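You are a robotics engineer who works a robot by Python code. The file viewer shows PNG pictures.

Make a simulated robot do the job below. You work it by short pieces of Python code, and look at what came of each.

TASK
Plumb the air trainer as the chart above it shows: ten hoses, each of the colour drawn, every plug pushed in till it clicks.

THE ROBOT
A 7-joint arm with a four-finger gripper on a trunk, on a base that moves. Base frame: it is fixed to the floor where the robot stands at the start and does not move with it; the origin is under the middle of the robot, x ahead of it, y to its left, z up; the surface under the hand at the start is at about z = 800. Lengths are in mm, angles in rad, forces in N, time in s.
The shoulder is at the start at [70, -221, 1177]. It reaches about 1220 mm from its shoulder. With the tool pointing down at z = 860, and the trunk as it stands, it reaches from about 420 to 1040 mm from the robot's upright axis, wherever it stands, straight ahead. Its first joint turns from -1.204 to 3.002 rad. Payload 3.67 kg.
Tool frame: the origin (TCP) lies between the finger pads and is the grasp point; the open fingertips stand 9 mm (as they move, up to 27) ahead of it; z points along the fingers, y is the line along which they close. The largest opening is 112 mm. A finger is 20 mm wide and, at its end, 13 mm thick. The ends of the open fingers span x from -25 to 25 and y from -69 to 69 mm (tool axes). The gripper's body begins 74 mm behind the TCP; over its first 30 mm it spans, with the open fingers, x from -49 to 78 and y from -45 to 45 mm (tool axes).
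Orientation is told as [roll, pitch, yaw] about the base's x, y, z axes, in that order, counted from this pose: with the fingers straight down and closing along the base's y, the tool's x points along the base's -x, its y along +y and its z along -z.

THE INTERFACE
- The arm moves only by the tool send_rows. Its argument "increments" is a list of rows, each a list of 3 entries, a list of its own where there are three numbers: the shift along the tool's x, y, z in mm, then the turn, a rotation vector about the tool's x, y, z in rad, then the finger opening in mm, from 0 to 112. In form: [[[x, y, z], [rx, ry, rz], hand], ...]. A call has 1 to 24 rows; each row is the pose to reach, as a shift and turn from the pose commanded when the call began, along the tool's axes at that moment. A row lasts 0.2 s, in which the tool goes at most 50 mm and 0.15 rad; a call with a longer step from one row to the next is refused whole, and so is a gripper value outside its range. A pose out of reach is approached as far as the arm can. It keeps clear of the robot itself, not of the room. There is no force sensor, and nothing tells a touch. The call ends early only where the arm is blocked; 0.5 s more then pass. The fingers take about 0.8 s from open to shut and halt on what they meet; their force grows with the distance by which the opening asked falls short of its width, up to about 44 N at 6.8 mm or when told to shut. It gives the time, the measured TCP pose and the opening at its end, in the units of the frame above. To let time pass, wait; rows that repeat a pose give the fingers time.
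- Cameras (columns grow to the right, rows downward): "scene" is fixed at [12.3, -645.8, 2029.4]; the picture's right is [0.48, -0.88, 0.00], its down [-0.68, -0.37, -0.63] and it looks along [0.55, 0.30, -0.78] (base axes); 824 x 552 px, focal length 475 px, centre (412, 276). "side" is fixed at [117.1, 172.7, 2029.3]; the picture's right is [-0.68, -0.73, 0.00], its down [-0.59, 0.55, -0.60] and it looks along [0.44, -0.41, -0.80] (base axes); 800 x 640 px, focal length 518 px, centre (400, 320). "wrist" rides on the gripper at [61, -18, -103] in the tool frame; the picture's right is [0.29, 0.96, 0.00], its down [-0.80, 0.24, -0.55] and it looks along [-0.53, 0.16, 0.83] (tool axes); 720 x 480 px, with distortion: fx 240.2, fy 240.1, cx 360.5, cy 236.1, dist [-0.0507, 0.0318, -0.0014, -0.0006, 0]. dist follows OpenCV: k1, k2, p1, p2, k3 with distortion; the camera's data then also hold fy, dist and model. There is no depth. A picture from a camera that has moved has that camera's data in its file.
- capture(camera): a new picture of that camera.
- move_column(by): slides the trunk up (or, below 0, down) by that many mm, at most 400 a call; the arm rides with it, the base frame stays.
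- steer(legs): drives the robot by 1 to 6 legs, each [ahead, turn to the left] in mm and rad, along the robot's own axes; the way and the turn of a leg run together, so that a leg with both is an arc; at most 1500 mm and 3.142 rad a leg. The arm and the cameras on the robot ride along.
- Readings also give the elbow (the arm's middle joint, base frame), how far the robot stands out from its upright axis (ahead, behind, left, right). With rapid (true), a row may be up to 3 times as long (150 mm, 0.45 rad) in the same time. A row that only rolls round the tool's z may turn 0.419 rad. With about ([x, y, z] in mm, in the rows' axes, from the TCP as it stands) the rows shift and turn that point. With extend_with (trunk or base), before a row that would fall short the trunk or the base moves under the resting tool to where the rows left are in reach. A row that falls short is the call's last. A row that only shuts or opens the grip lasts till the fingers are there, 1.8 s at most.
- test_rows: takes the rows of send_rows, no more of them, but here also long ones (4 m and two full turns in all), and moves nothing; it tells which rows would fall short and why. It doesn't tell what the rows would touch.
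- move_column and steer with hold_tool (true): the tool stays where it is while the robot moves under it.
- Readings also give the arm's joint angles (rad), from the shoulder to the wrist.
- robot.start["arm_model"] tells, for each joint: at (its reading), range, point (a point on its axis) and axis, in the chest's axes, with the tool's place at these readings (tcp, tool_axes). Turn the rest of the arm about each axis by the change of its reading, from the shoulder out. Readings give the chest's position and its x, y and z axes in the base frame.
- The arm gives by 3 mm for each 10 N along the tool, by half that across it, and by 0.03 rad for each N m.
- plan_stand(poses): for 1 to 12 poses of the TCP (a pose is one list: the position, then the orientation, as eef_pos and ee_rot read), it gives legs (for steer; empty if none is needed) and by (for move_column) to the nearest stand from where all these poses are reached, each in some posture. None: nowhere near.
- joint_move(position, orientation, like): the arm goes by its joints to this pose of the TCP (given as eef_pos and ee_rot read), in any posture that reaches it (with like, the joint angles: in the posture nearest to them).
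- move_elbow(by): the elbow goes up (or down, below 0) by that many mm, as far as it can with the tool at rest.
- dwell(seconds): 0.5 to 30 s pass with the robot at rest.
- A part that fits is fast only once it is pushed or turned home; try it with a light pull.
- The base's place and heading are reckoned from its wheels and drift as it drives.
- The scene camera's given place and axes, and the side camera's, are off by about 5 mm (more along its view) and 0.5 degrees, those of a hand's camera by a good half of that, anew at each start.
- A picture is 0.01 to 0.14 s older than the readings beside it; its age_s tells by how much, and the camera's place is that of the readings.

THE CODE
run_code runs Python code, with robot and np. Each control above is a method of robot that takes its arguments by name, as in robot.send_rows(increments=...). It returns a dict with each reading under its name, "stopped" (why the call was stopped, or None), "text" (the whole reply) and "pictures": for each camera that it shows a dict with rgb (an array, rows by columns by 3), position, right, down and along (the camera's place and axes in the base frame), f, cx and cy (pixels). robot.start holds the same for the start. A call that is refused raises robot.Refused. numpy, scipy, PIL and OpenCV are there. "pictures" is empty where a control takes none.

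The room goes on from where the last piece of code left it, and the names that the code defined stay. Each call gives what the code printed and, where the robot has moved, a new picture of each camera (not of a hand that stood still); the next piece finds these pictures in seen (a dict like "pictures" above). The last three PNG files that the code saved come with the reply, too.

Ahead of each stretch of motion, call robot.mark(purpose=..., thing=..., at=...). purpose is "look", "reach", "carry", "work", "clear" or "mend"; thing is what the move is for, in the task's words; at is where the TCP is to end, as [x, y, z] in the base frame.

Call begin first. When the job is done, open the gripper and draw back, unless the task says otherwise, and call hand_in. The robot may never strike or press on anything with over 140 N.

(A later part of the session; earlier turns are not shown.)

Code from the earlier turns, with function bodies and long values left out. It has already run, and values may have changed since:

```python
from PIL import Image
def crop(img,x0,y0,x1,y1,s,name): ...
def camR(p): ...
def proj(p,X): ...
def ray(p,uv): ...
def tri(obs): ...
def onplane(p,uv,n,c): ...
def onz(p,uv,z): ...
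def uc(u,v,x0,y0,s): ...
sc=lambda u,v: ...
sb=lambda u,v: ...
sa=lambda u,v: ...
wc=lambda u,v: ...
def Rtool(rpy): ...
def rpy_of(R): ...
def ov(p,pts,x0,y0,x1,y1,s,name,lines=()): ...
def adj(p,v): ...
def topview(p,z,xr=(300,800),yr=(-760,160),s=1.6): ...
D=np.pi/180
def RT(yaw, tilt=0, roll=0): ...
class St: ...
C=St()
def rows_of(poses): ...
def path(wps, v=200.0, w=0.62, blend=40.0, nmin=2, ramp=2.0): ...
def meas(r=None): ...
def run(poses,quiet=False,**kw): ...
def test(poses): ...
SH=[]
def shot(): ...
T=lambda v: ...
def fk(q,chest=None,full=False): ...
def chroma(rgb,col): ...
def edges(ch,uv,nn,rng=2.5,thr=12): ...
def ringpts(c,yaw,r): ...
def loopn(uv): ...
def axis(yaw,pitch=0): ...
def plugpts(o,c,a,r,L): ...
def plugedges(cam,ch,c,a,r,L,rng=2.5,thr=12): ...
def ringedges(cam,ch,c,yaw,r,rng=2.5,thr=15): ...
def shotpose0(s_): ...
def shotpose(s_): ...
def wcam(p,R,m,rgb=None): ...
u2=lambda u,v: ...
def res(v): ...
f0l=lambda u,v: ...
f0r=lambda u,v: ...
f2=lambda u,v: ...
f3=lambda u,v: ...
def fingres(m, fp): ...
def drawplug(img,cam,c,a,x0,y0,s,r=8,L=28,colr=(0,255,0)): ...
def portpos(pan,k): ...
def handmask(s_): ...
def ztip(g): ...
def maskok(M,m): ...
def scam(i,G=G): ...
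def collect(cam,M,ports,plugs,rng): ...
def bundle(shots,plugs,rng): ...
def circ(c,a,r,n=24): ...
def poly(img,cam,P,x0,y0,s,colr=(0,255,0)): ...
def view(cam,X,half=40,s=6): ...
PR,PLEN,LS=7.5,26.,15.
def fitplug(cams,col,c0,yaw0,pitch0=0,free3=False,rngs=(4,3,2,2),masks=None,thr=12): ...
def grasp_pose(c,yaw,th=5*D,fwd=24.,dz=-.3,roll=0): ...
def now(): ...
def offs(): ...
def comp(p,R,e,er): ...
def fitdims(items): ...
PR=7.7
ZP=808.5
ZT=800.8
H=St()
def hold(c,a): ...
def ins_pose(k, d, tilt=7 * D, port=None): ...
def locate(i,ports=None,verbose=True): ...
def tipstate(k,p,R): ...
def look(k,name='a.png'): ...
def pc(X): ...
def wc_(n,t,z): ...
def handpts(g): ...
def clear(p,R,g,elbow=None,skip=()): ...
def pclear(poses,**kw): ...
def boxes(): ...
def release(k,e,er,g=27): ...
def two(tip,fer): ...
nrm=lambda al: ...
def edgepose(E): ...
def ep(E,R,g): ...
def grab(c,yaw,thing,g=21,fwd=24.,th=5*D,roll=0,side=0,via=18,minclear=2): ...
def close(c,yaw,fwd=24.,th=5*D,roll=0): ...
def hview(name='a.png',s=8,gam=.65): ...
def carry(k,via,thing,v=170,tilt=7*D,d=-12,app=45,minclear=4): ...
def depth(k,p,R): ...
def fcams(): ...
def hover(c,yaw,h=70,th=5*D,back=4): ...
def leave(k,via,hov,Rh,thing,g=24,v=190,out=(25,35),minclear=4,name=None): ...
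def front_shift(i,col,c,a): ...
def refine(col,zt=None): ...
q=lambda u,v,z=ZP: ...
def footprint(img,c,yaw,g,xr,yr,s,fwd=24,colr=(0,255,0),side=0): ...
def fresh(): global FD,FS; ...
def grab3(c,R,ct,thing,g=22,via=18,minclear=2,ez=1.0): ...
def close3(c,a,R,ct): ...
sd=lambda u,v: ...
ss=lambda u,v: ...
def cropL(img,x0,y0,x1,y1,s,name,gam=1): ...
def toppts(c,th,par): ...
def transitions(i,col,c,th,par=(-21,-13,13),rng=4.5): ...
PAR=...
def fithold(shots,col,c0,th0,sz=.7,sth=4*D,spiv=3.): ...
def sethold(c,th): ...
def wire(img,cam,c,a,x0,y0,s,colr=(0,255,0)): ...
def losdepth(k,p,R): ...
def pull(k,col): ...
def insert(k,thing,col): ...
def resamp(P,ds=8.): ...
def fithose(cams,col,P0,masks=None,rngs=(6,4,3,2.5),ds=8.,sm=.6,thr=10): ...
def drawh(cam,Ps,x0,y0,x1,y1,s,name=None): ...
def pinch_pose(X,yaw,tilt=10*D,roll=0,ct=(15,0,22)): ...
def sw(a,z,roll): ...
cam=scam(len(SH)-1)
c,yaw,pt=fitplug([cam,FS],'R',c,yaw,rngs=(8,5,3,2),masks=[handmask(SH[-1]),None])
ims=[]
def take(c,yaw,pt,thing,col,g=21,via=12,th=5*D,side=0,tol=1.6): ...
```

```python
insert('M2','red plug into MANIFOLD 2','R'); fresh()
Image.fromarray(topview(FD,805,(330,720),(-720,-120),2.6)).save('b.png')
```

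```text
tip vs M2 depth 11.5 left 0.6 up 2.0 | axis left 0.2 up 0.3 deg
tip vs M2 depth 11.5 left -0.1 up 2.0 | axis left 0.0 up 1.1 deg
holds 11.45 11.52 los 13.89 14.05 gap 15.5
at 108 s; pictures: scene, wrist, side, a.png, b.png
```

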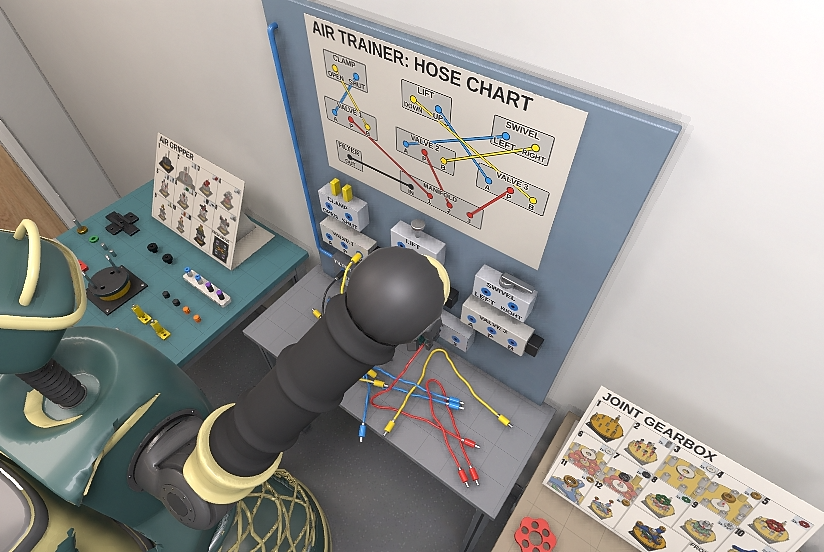

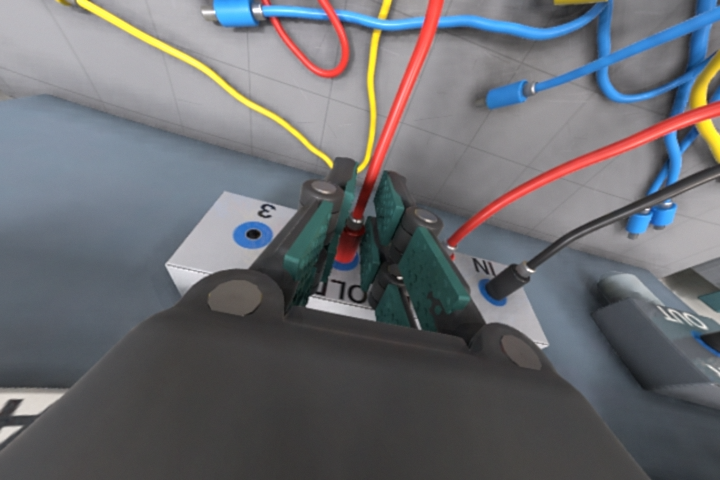

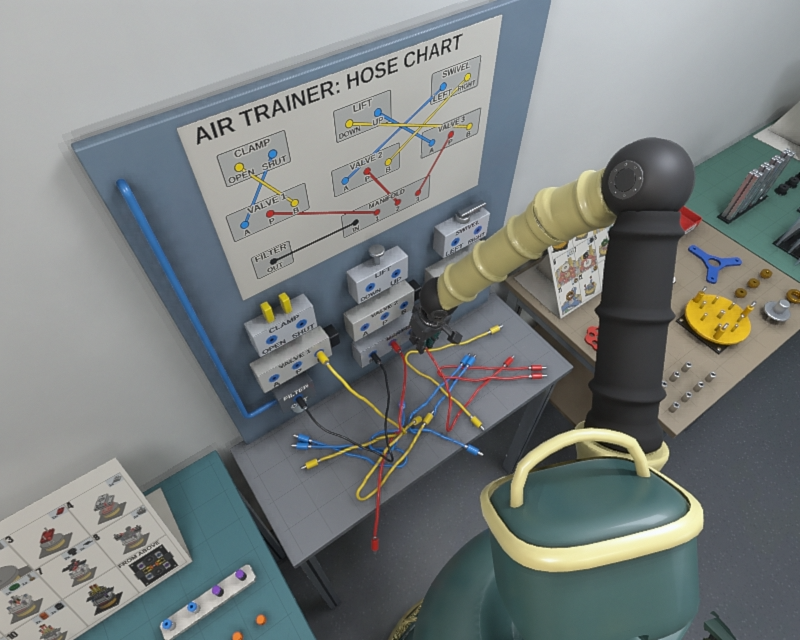

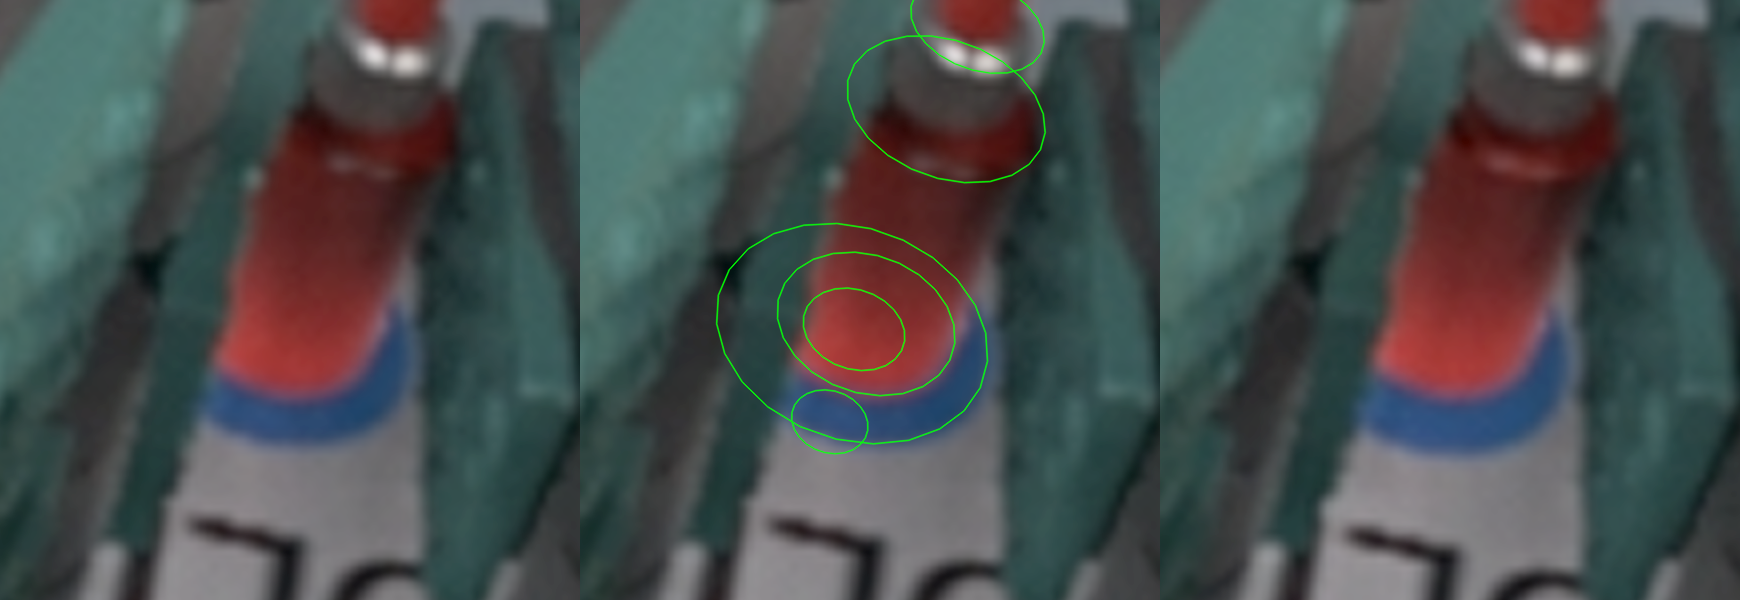

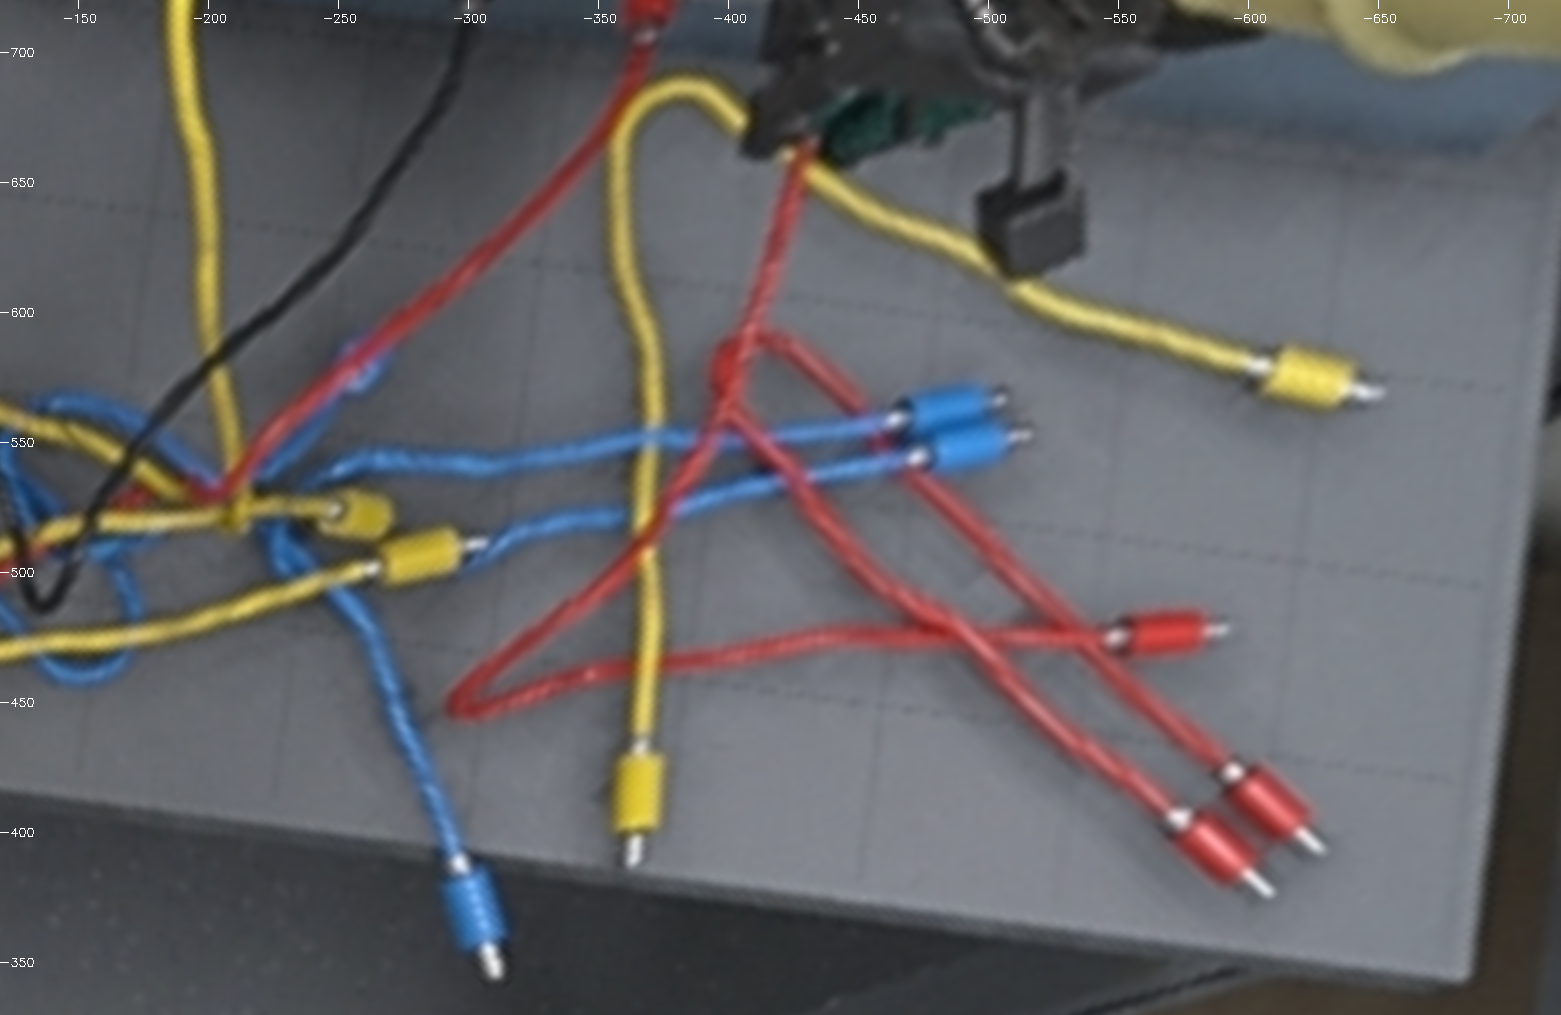

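```python
c,yaw,pt=fitplug([FS,FD],'R',np.array([391,-587,ZP]),-140*D)
cR3r,yR3r,_=fitplug([FS,FD],'R',np.array([407,-607,ZP]),-138*D)
gp,gR=grasp_pose(c,yaw); hov=gp+[0,0,45]-axis(yaw)*22
test([(np.array([500,-470,985.]),RT(-70*D,7*D),24),(hov,gR,24),(gp,gR,24)])
leave('M2',[(np.array([505,-470,985.]),RT(-65*D,7*D))],hov,gR,'red plug',g=20)
cam=scam(len(SH)-1); Image.fromarray(topview(cam,806,(350,520),(-660,-470),6)).save('a.png')
```

```text
plug [ 393.39 -584.99  808.5 ] yaw -129.2 pitch -0.0 n [26, 26] rms 0.32
plug [ 410.25 -605.89  808.5 ] yaw -132.0 pitch -0.0 n [26, 26] rms 0.27
every row is in reach
20 clearance (48.9, 'tip', 'manif', 0)
t 113.9 pos [ 423.1 -547.8  874. ] err [-0.57  0.03 -0.54] rot err deg [ 0.12  0.12 -0.16] gap 20.2 stopped None q [2.599, 0.424, -0.581, 2.276, -0.482, -0.213, 2.023] elbow [339.5, -453.1, 1559.1]
at 114 s; pictures: scene, wrist, side, a.png
```

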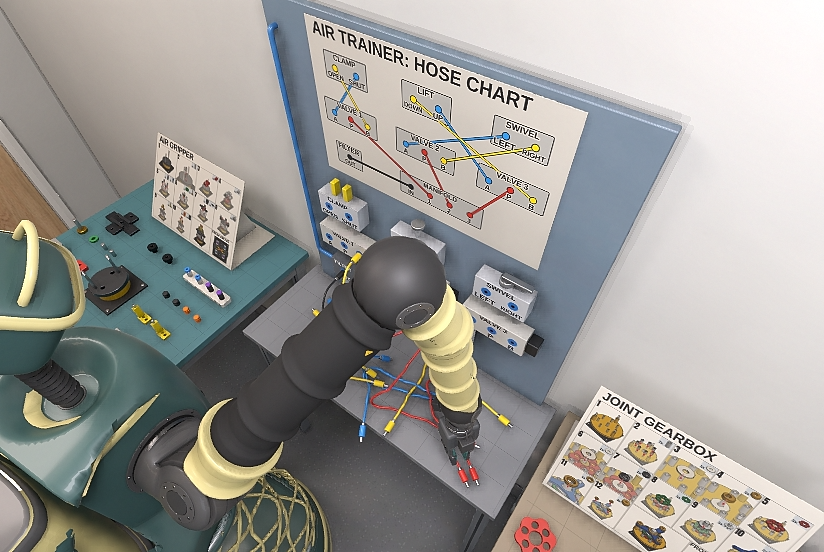

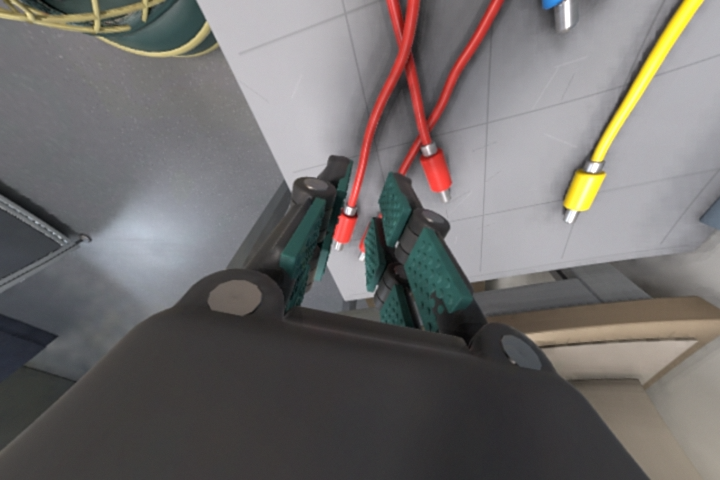

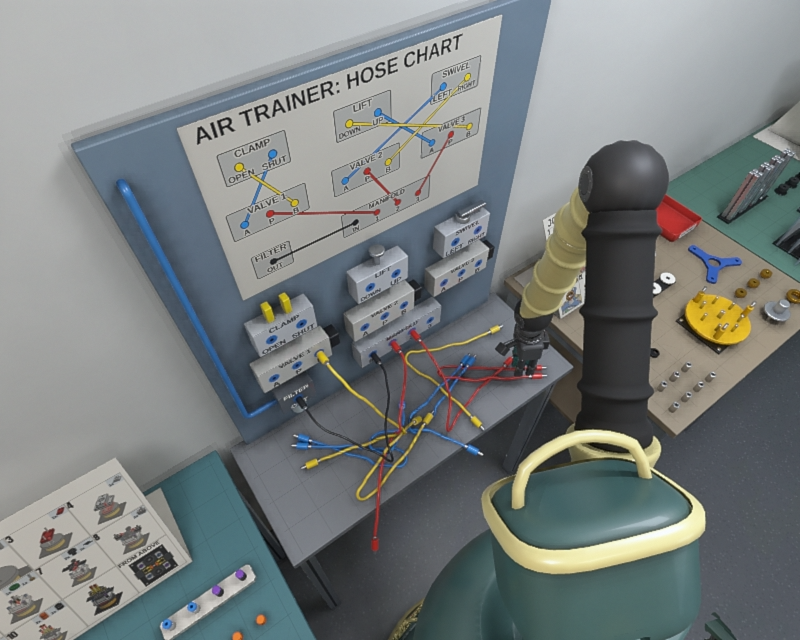

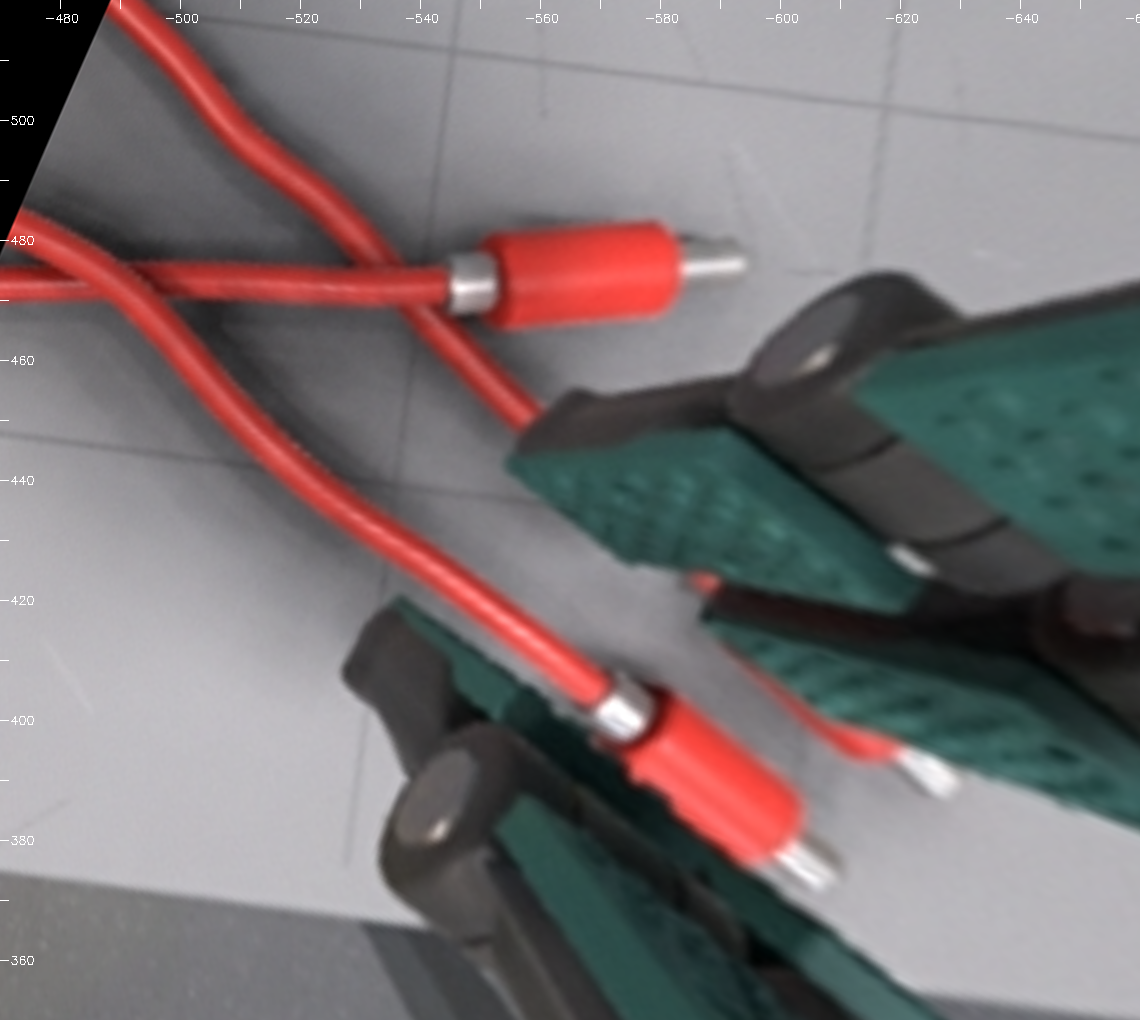

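```python
fresh(); M=handmask(SH[-1])
c,yaw,pt=fitplug([cam],'R',np.array([391.5,-586,ZP]),-128*D,masks=[M])
c2,y2,_=fitplug([cam,FS,FD],'R',cR3r,yR3r,masks=[M,None,None],rngs=(2,2))
a=axis(yaw); l=np.cross([0,0,1.],a); print((c2-c)@a,(c2-c)@l)
img,w=view(cam,c,50,8); wire(img,cam,c,a,*w); wire(img,cam,c2,axis(y2),*w); Image.fromarray(img).save('a.png')
```

```text
plug [ 392.52 -584.28  808.5 ] yaw -129.4 pitch -0.0 n [10] rms 0.06
plug [ 410.13 -605.73  808.5 ] yaw -134.3 pitch 0.0 n [2, 26, 14] rms 0.31
5.403650221394158 27.22542022281561
at 114 s; pictures: a.png
```

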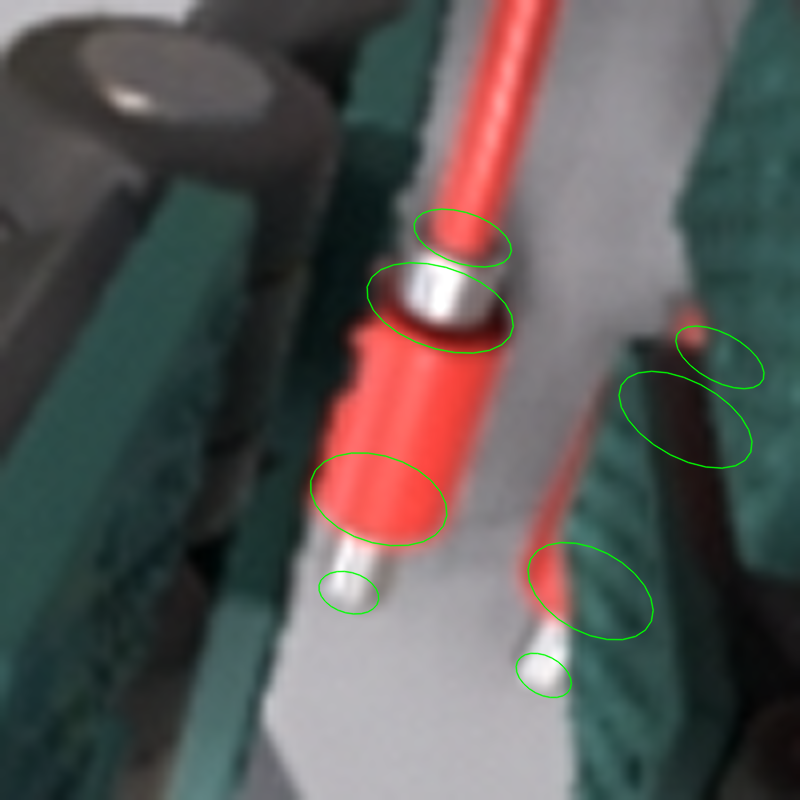

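```python
gp,gR=grasp_pose(c,yaw); e,er=offs(); e=np.r_[e[:2]*.5,1.0]
w_=lambda b,s,h:(*comp(gp-a*b+l*s+[0,0,h],gR,e,er*.5),20)
ps_=path([w_(11,-.5,17),w_(11,-.5,1.2)],v=80,blend=8)+[w_(10,-3.5,1.2),w_(7,-6.5,1.2),w_(1,-6,.8)]
robot.mark(purpose='reach',thing='red plug',at=(gp-l*5).tolist())
run(ps_); shot(); cam=scam(len(SH)-1); p,R=now(); print((p-gp)@a,(p-gp)@l,(p-gp)[2])
c1,yaw1,pt=fitplug([cam],'R',c-l*4,yaw,masks=[handmask(SH[-1])],rngs=(3,2,2)); print((c1-c)@a,(c1-c)@l)
img,w=view(cam,c1,50,8); wire(img,cam,c1,axis(yaw1),*w); Image.fromarray(img).save('a.png')
```

```text
t 115.7 pos [ 404.7 -558.7  830. ] err [-0.53  1.04  0.66] rot err deg [0.16 0.09 0.13] gap 20.2 stopped None q [2.503, 0.468, -0.595, 2.267, -0.482, -0.11, 1.995] elbow [365.1, -475.5, 1524.9]
-1.8629487326157852 -6.68715554469532 0.01828542090436258
plug [ 388.82 -580.81  808.5 ] yaw -132.7 pitch -0.0 n [7] rms 0.02
-0.33415646971868235 -5.061666585753805
at 116 s; pictures: scene, wrist, side, a.png
```

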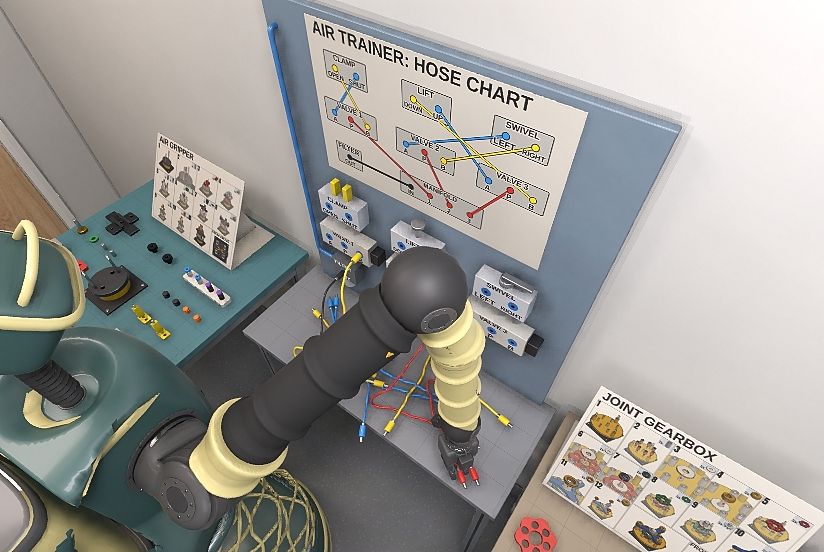

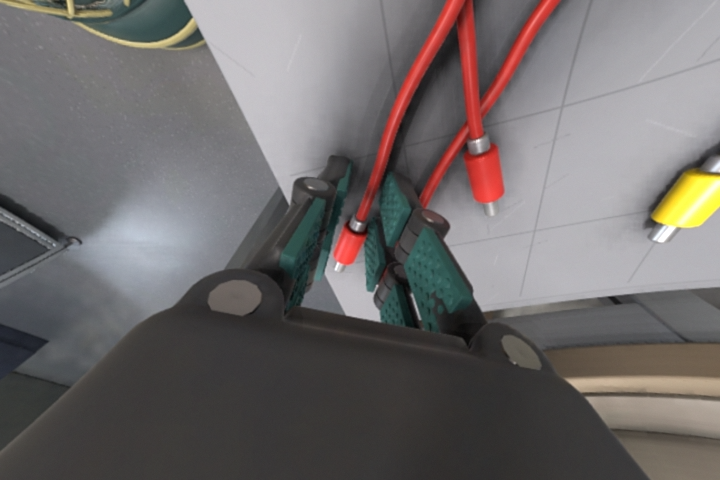

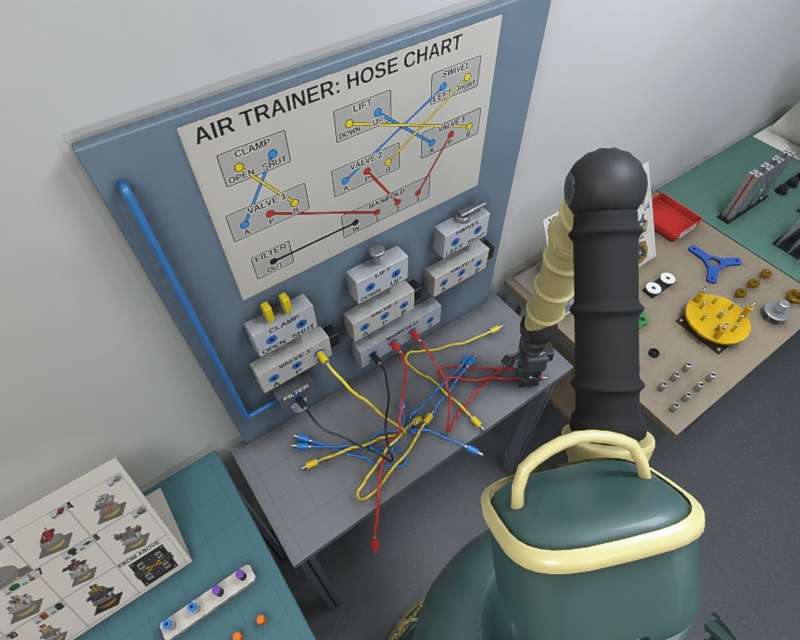

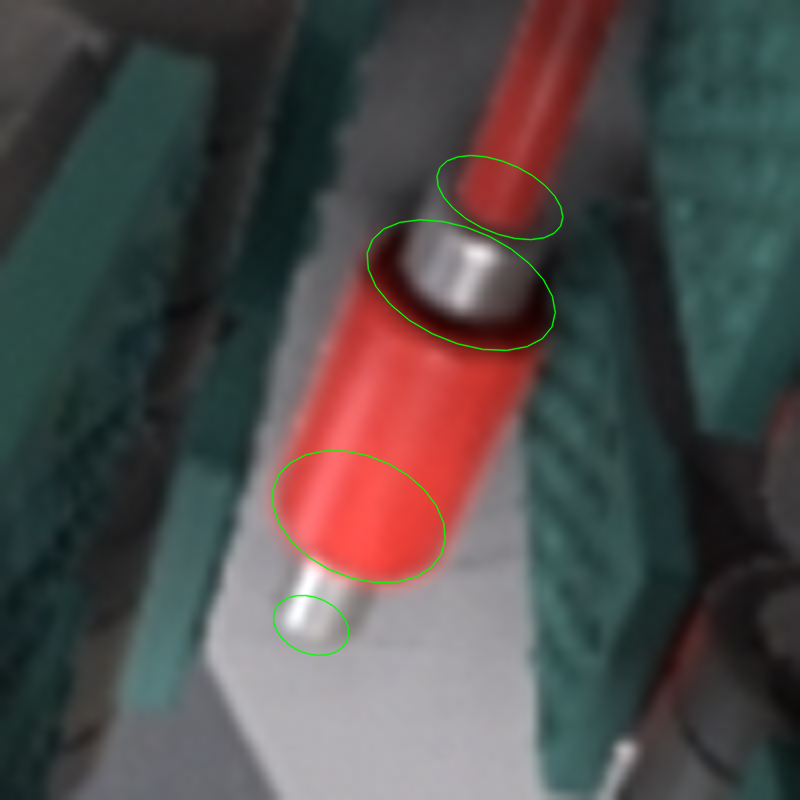

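```python
close(c1,-131.5*D); refine('R'); hview()
assert 14<C.last['finger_gap']<17
ps_=path([(np.array([425,-540,900.]),RT(-122*D,5*D),6),(np.array([495,-480,990.]),RT(-75*D,6*D),6),(np.array([535,-440,1010.]),RT(-35*D,7*D),6)],v=150,w=.66); print(len(ps_),pclear(ps_))
robot.mark(purpose='carry',thing='red plug to MANIFOLD 3',at=ins_pose('M3',-12)[0].tolist())
run(ps_); shot(); fresh()
Image.fromarray(topview(FD,805,(330,720),(-720,-120),2.6)).save('b.png')
```

```text
t 116.4 pos [ 407.1 -562.5  828.5] err [ 0.85  0.07 -0.82] rot err deg [ 0.2   0.02 -0.01] gap 15.6 stopped None q [2.505, 0.475, -0.597, 2.258, -0.461, -0.12, 2.011] elbow [363.7, -478.2, 1521.1]
off target [ 0.71 -0.98 -0.37]
held [-23.83   0.    22.77] 4.857469425645186
held now [-25.17   0.    23.3 ]
16 (78.9, 'bulge', 'valve', 15)
t 120.1 pos [ 535.5 -439.8 1011.1] err [0.5 0.2 1.1] rot err deg [ 0.16  0.04 -0.05] gap 15.6 stopped None q [2.902, 0.552, -0.213, 2.269, -0.998, -0.593, 1.089] elbow [205.8, -498.5, 1594.4]
at 120 s; pictures: scene, wrist, side, a.png, b.png
```

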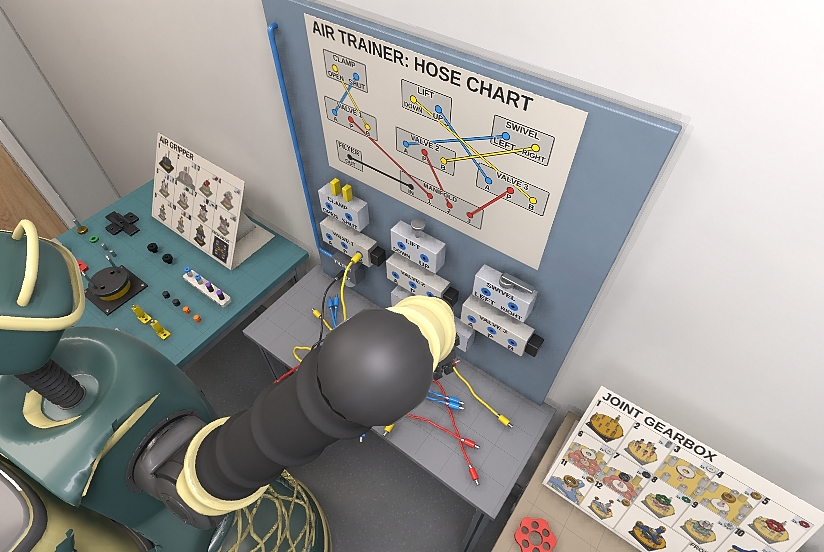

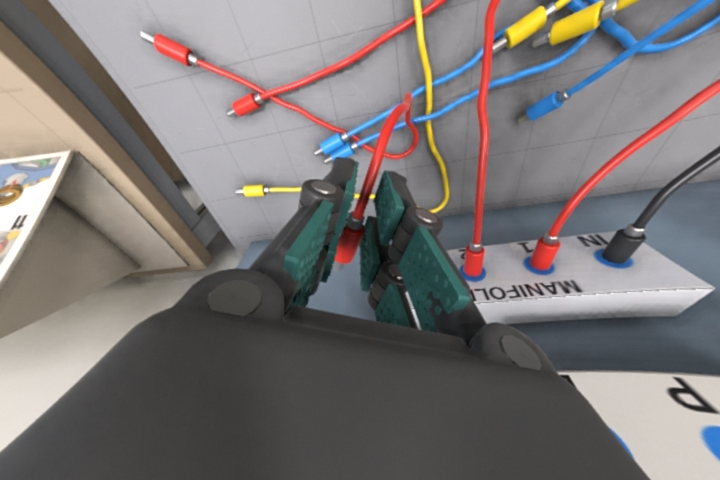

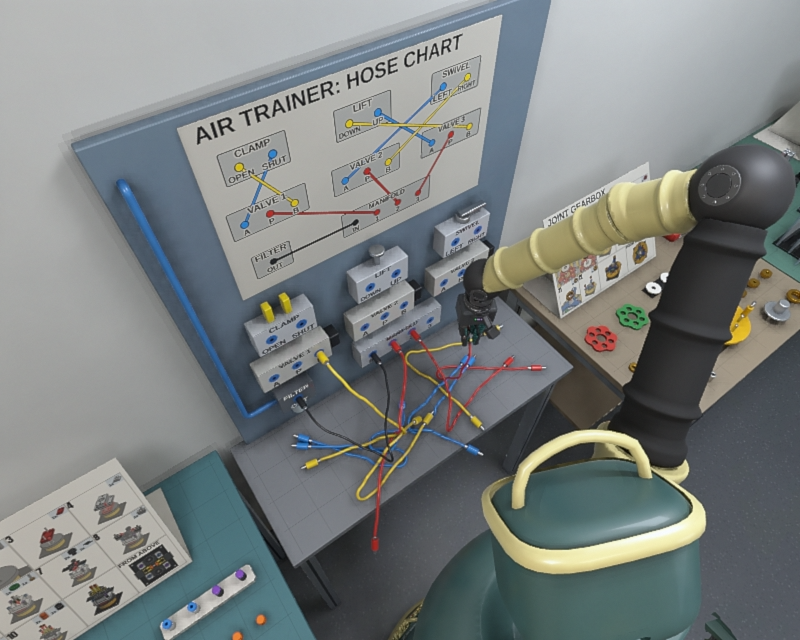

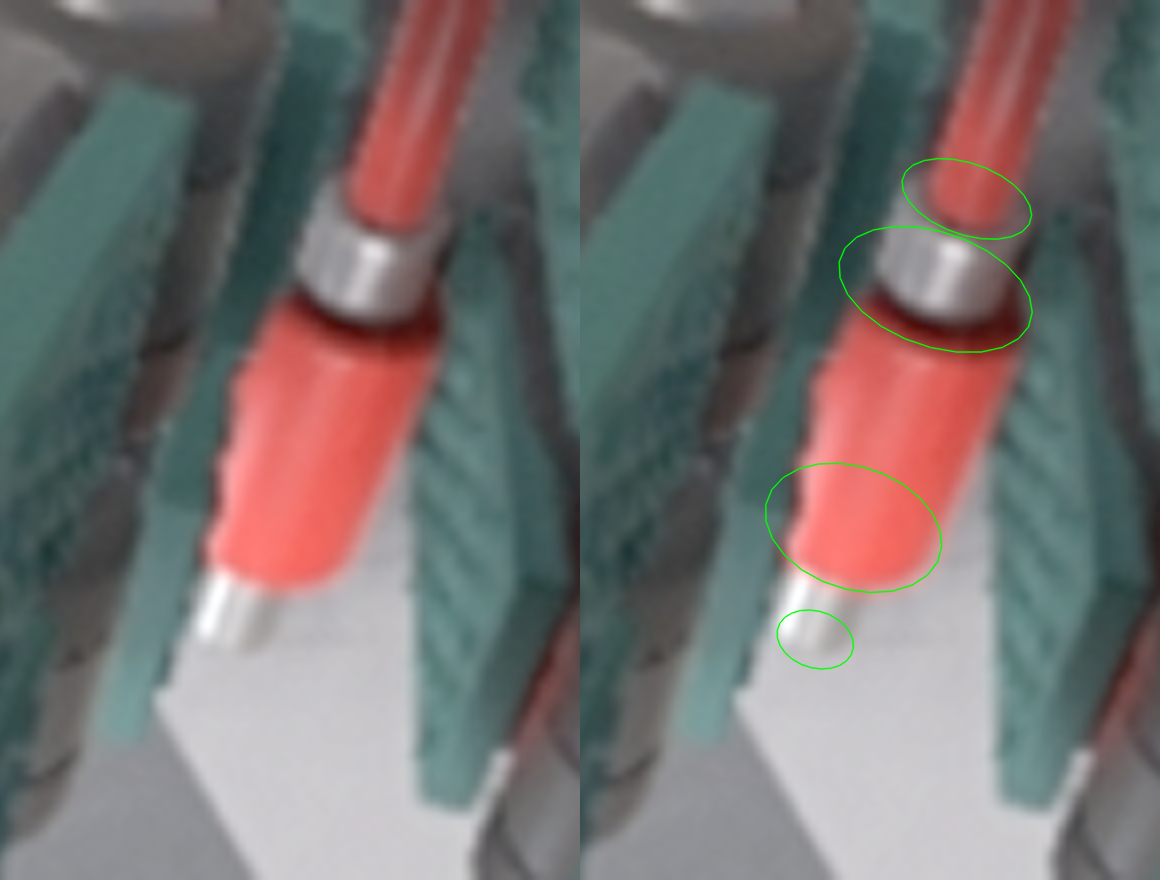

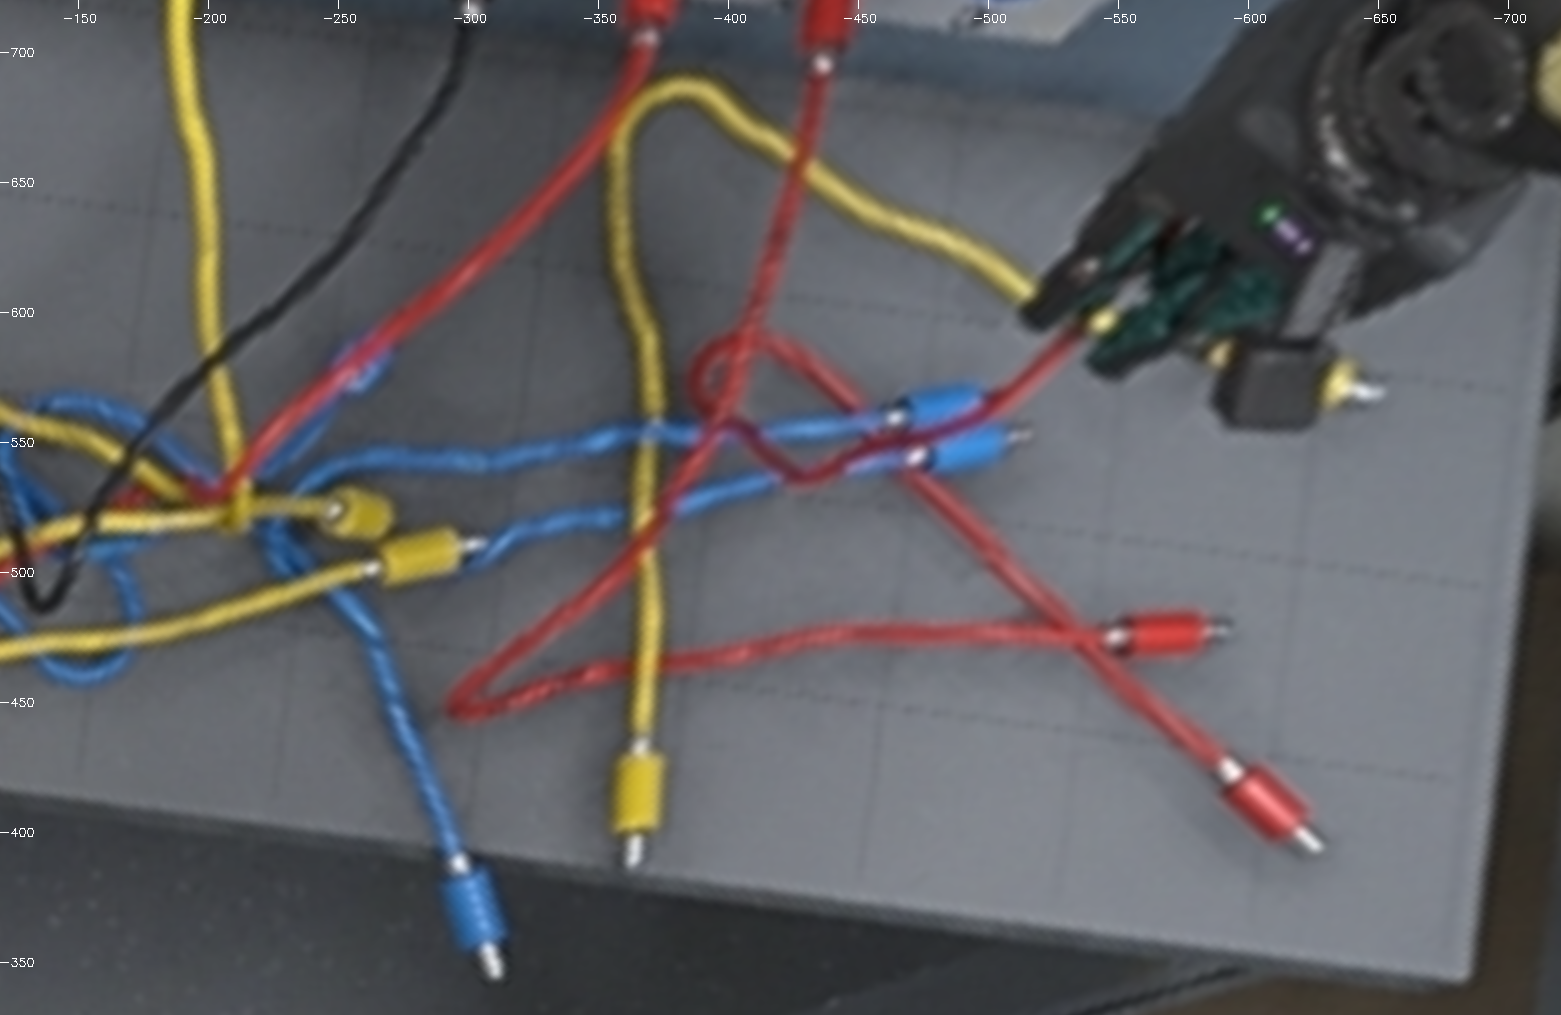

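```python
carry('M3',[],'red plug to MANIFOLD 3',v=120,app=28)
```

```text
7 clearance (31.7, 'bulge', 'valve', 6)
t 121.8 pos [ 588.7 -419.5  966.8] err [ 0.48  0.69 -0.55] rot err deg [ 0.    0.01 -0.35] gap 15.6 stopped None q [2.747, 0.667, -0.065, 2.176, -1.115, -0.614, 0.73] elbow [261.4, -546.0, 1541.3]
locate [-0.41 -0.31 -0.43] [-0.    0.01 -0.  ] bias -0.05 [('M3', 14)] rms 0.13
tip vs M3 depth -11.3 left 0.3 up -0.2 | axis left -0.3 up 2.1 deg
at 122 s; pictures: scene, wrist, side, a.png
```

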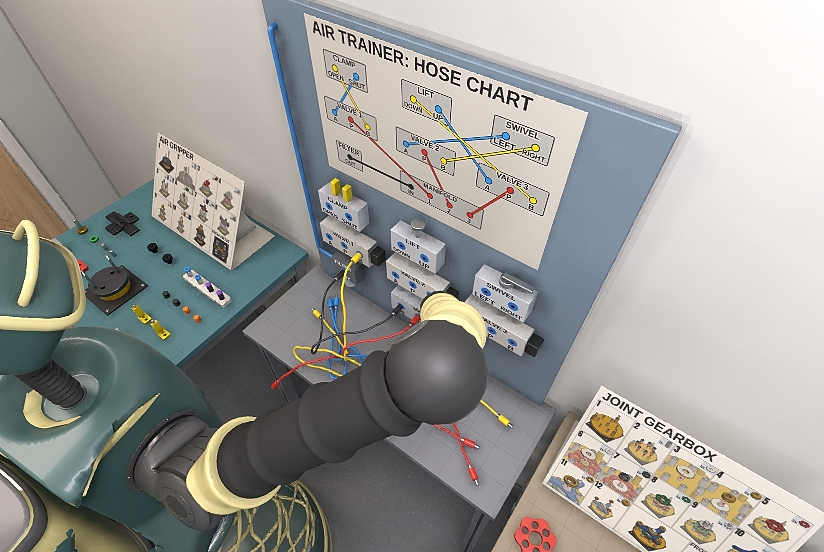

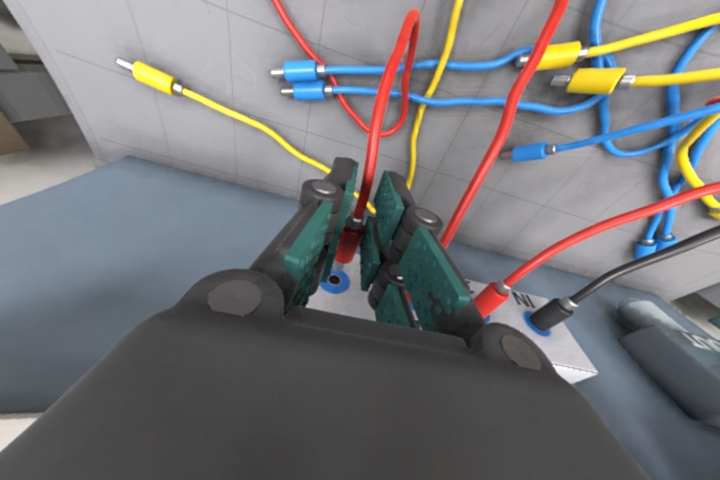

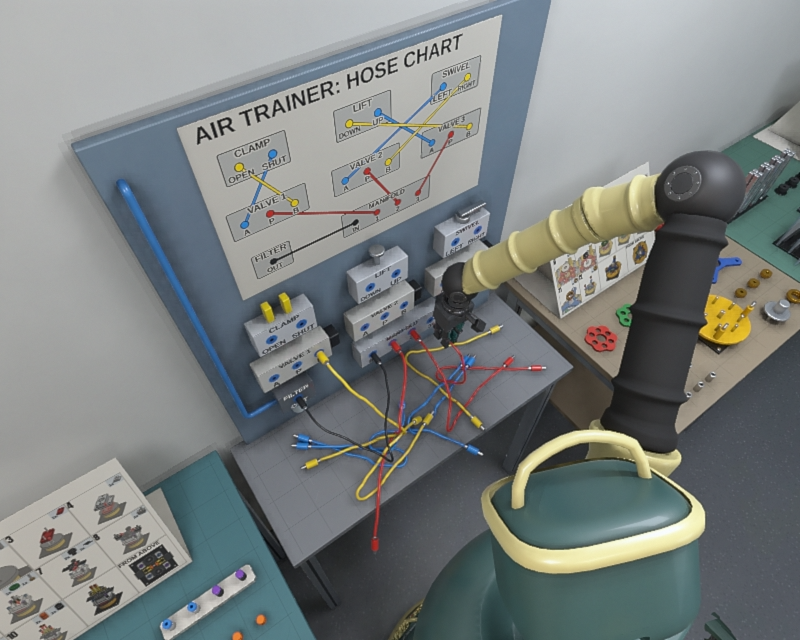

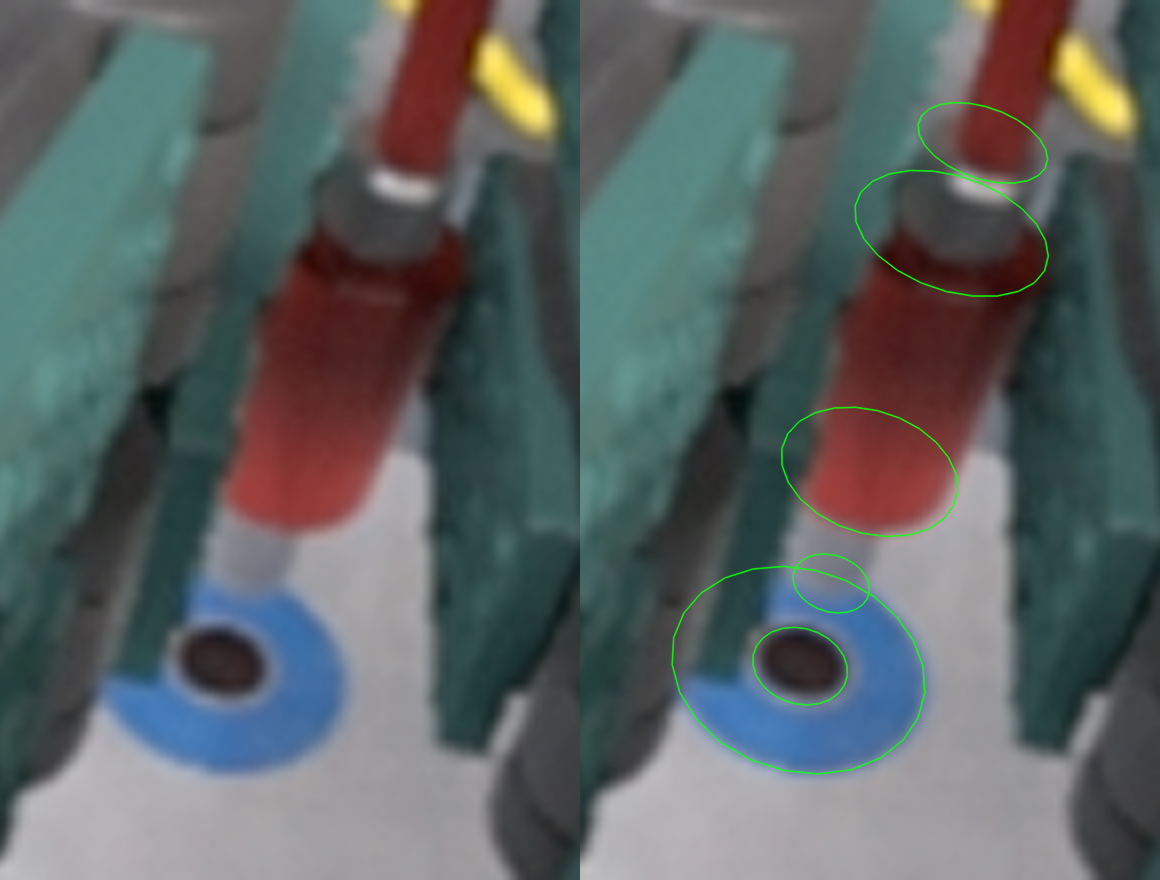

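```python
n_=len(SH); H0=(H.c.copy(),H.th)
for i in(n_-3,n_-2,n_-1): fithold([i],'R',H.c.copy(),H.th)
ims=[]
for th in(5,8,11):
    cc,tt=fithold([n_-1],'R',np.array([H0[0][0],0,H0[0][2]]),th*D,sth=.01*D); sethold(cc,tt); ims.append(look('M3',None)[100:800,580:])
sethold(*H0); Image.fromarray(np.hstack(ims)).save('a.png')
```

```text
in hand [-25.8  23.8] angle 9.3 [ 0.38 -0.7   0.17  0.04  1.12 -0.21]
in hand [-25.71  23.76] angle 8.8 [ 0.   -0.23  0.12  0.06  0.99 -0.18]
in hand [-25.34  23.73] angle 8.8 [ 0.67 -1.    0.18  0.03  0.98 -0.06]
in hand [-26.32  24.75] angle 5.0 [-1.41 -2.83  2.61  2.07  0.05 -0.38]
in hand [-25.38  23.69] angle 8.0 [ 0.11 -1.42  0.79  0.55  0.01 -0.07]
in hand [-24.41  22.58] angle 11.0 [ 1.7   0.16 -1.19 -1.03 -0.03  0.25]
at 122 s; pictures: a.png
```

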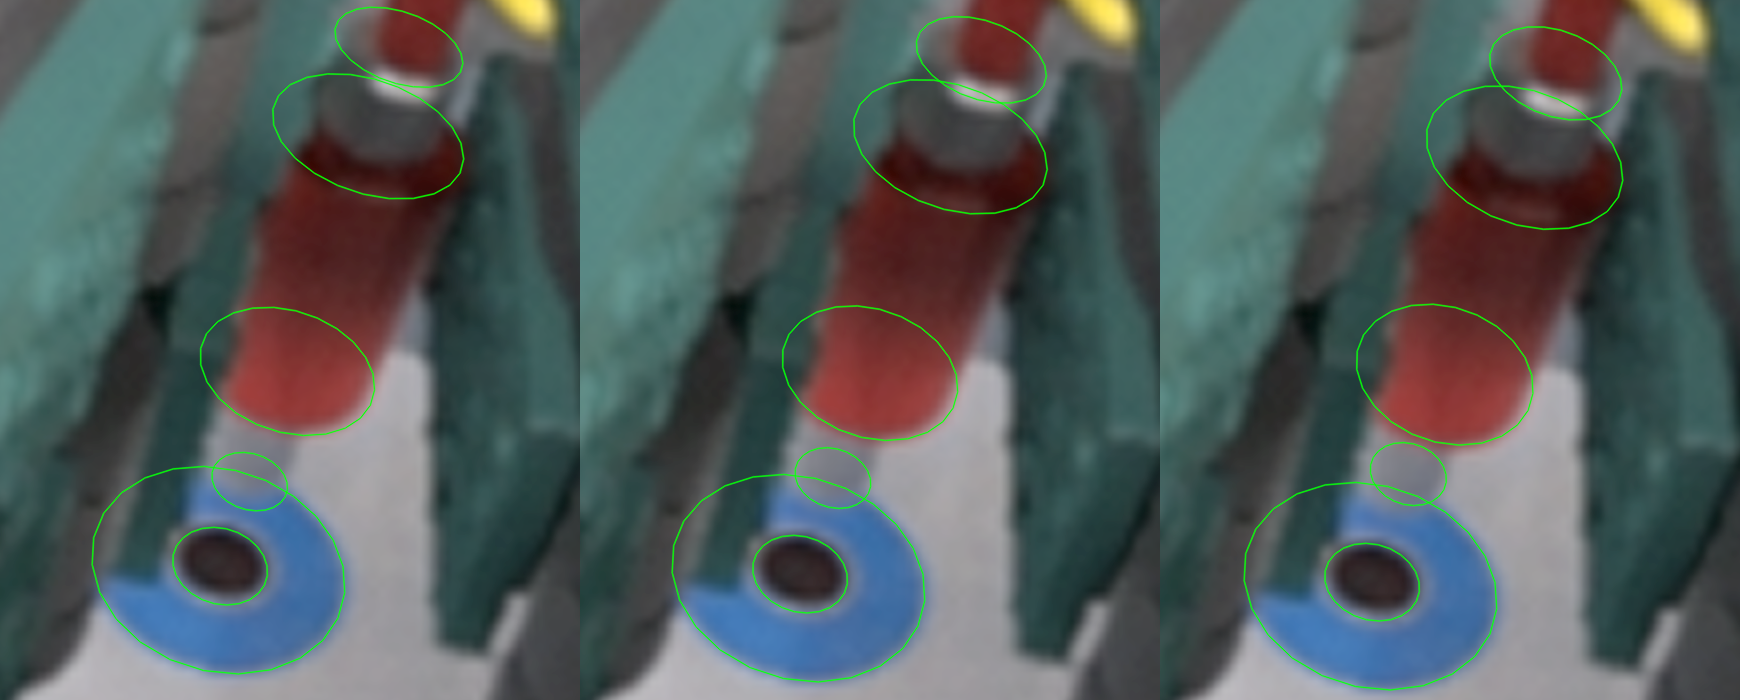

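```python
sethold(np.array([-25.15,0,23.5]),9.5*D); H.tilt=9.5*D
insert('M3','red plug into MANIFOLD 3','R'); fresh()
Image.fromarray(topview(FD,805,(330,720),(-720,-120),2.6)).save('b.png')
```

```text
tip vs M3 depth 13.4 left 0.3 up -0.5 | axis left 0.3 up -0.7 deg
tip vs M3 depth 13.4 left 0.2 up -0.4 | axis left 0.4 up -0.3 deg
holds 13.4 13.41 los 12.88 13.0 gap 15.6
at 125 s; pictures: scene, wrist, side, a.png, b.png
```

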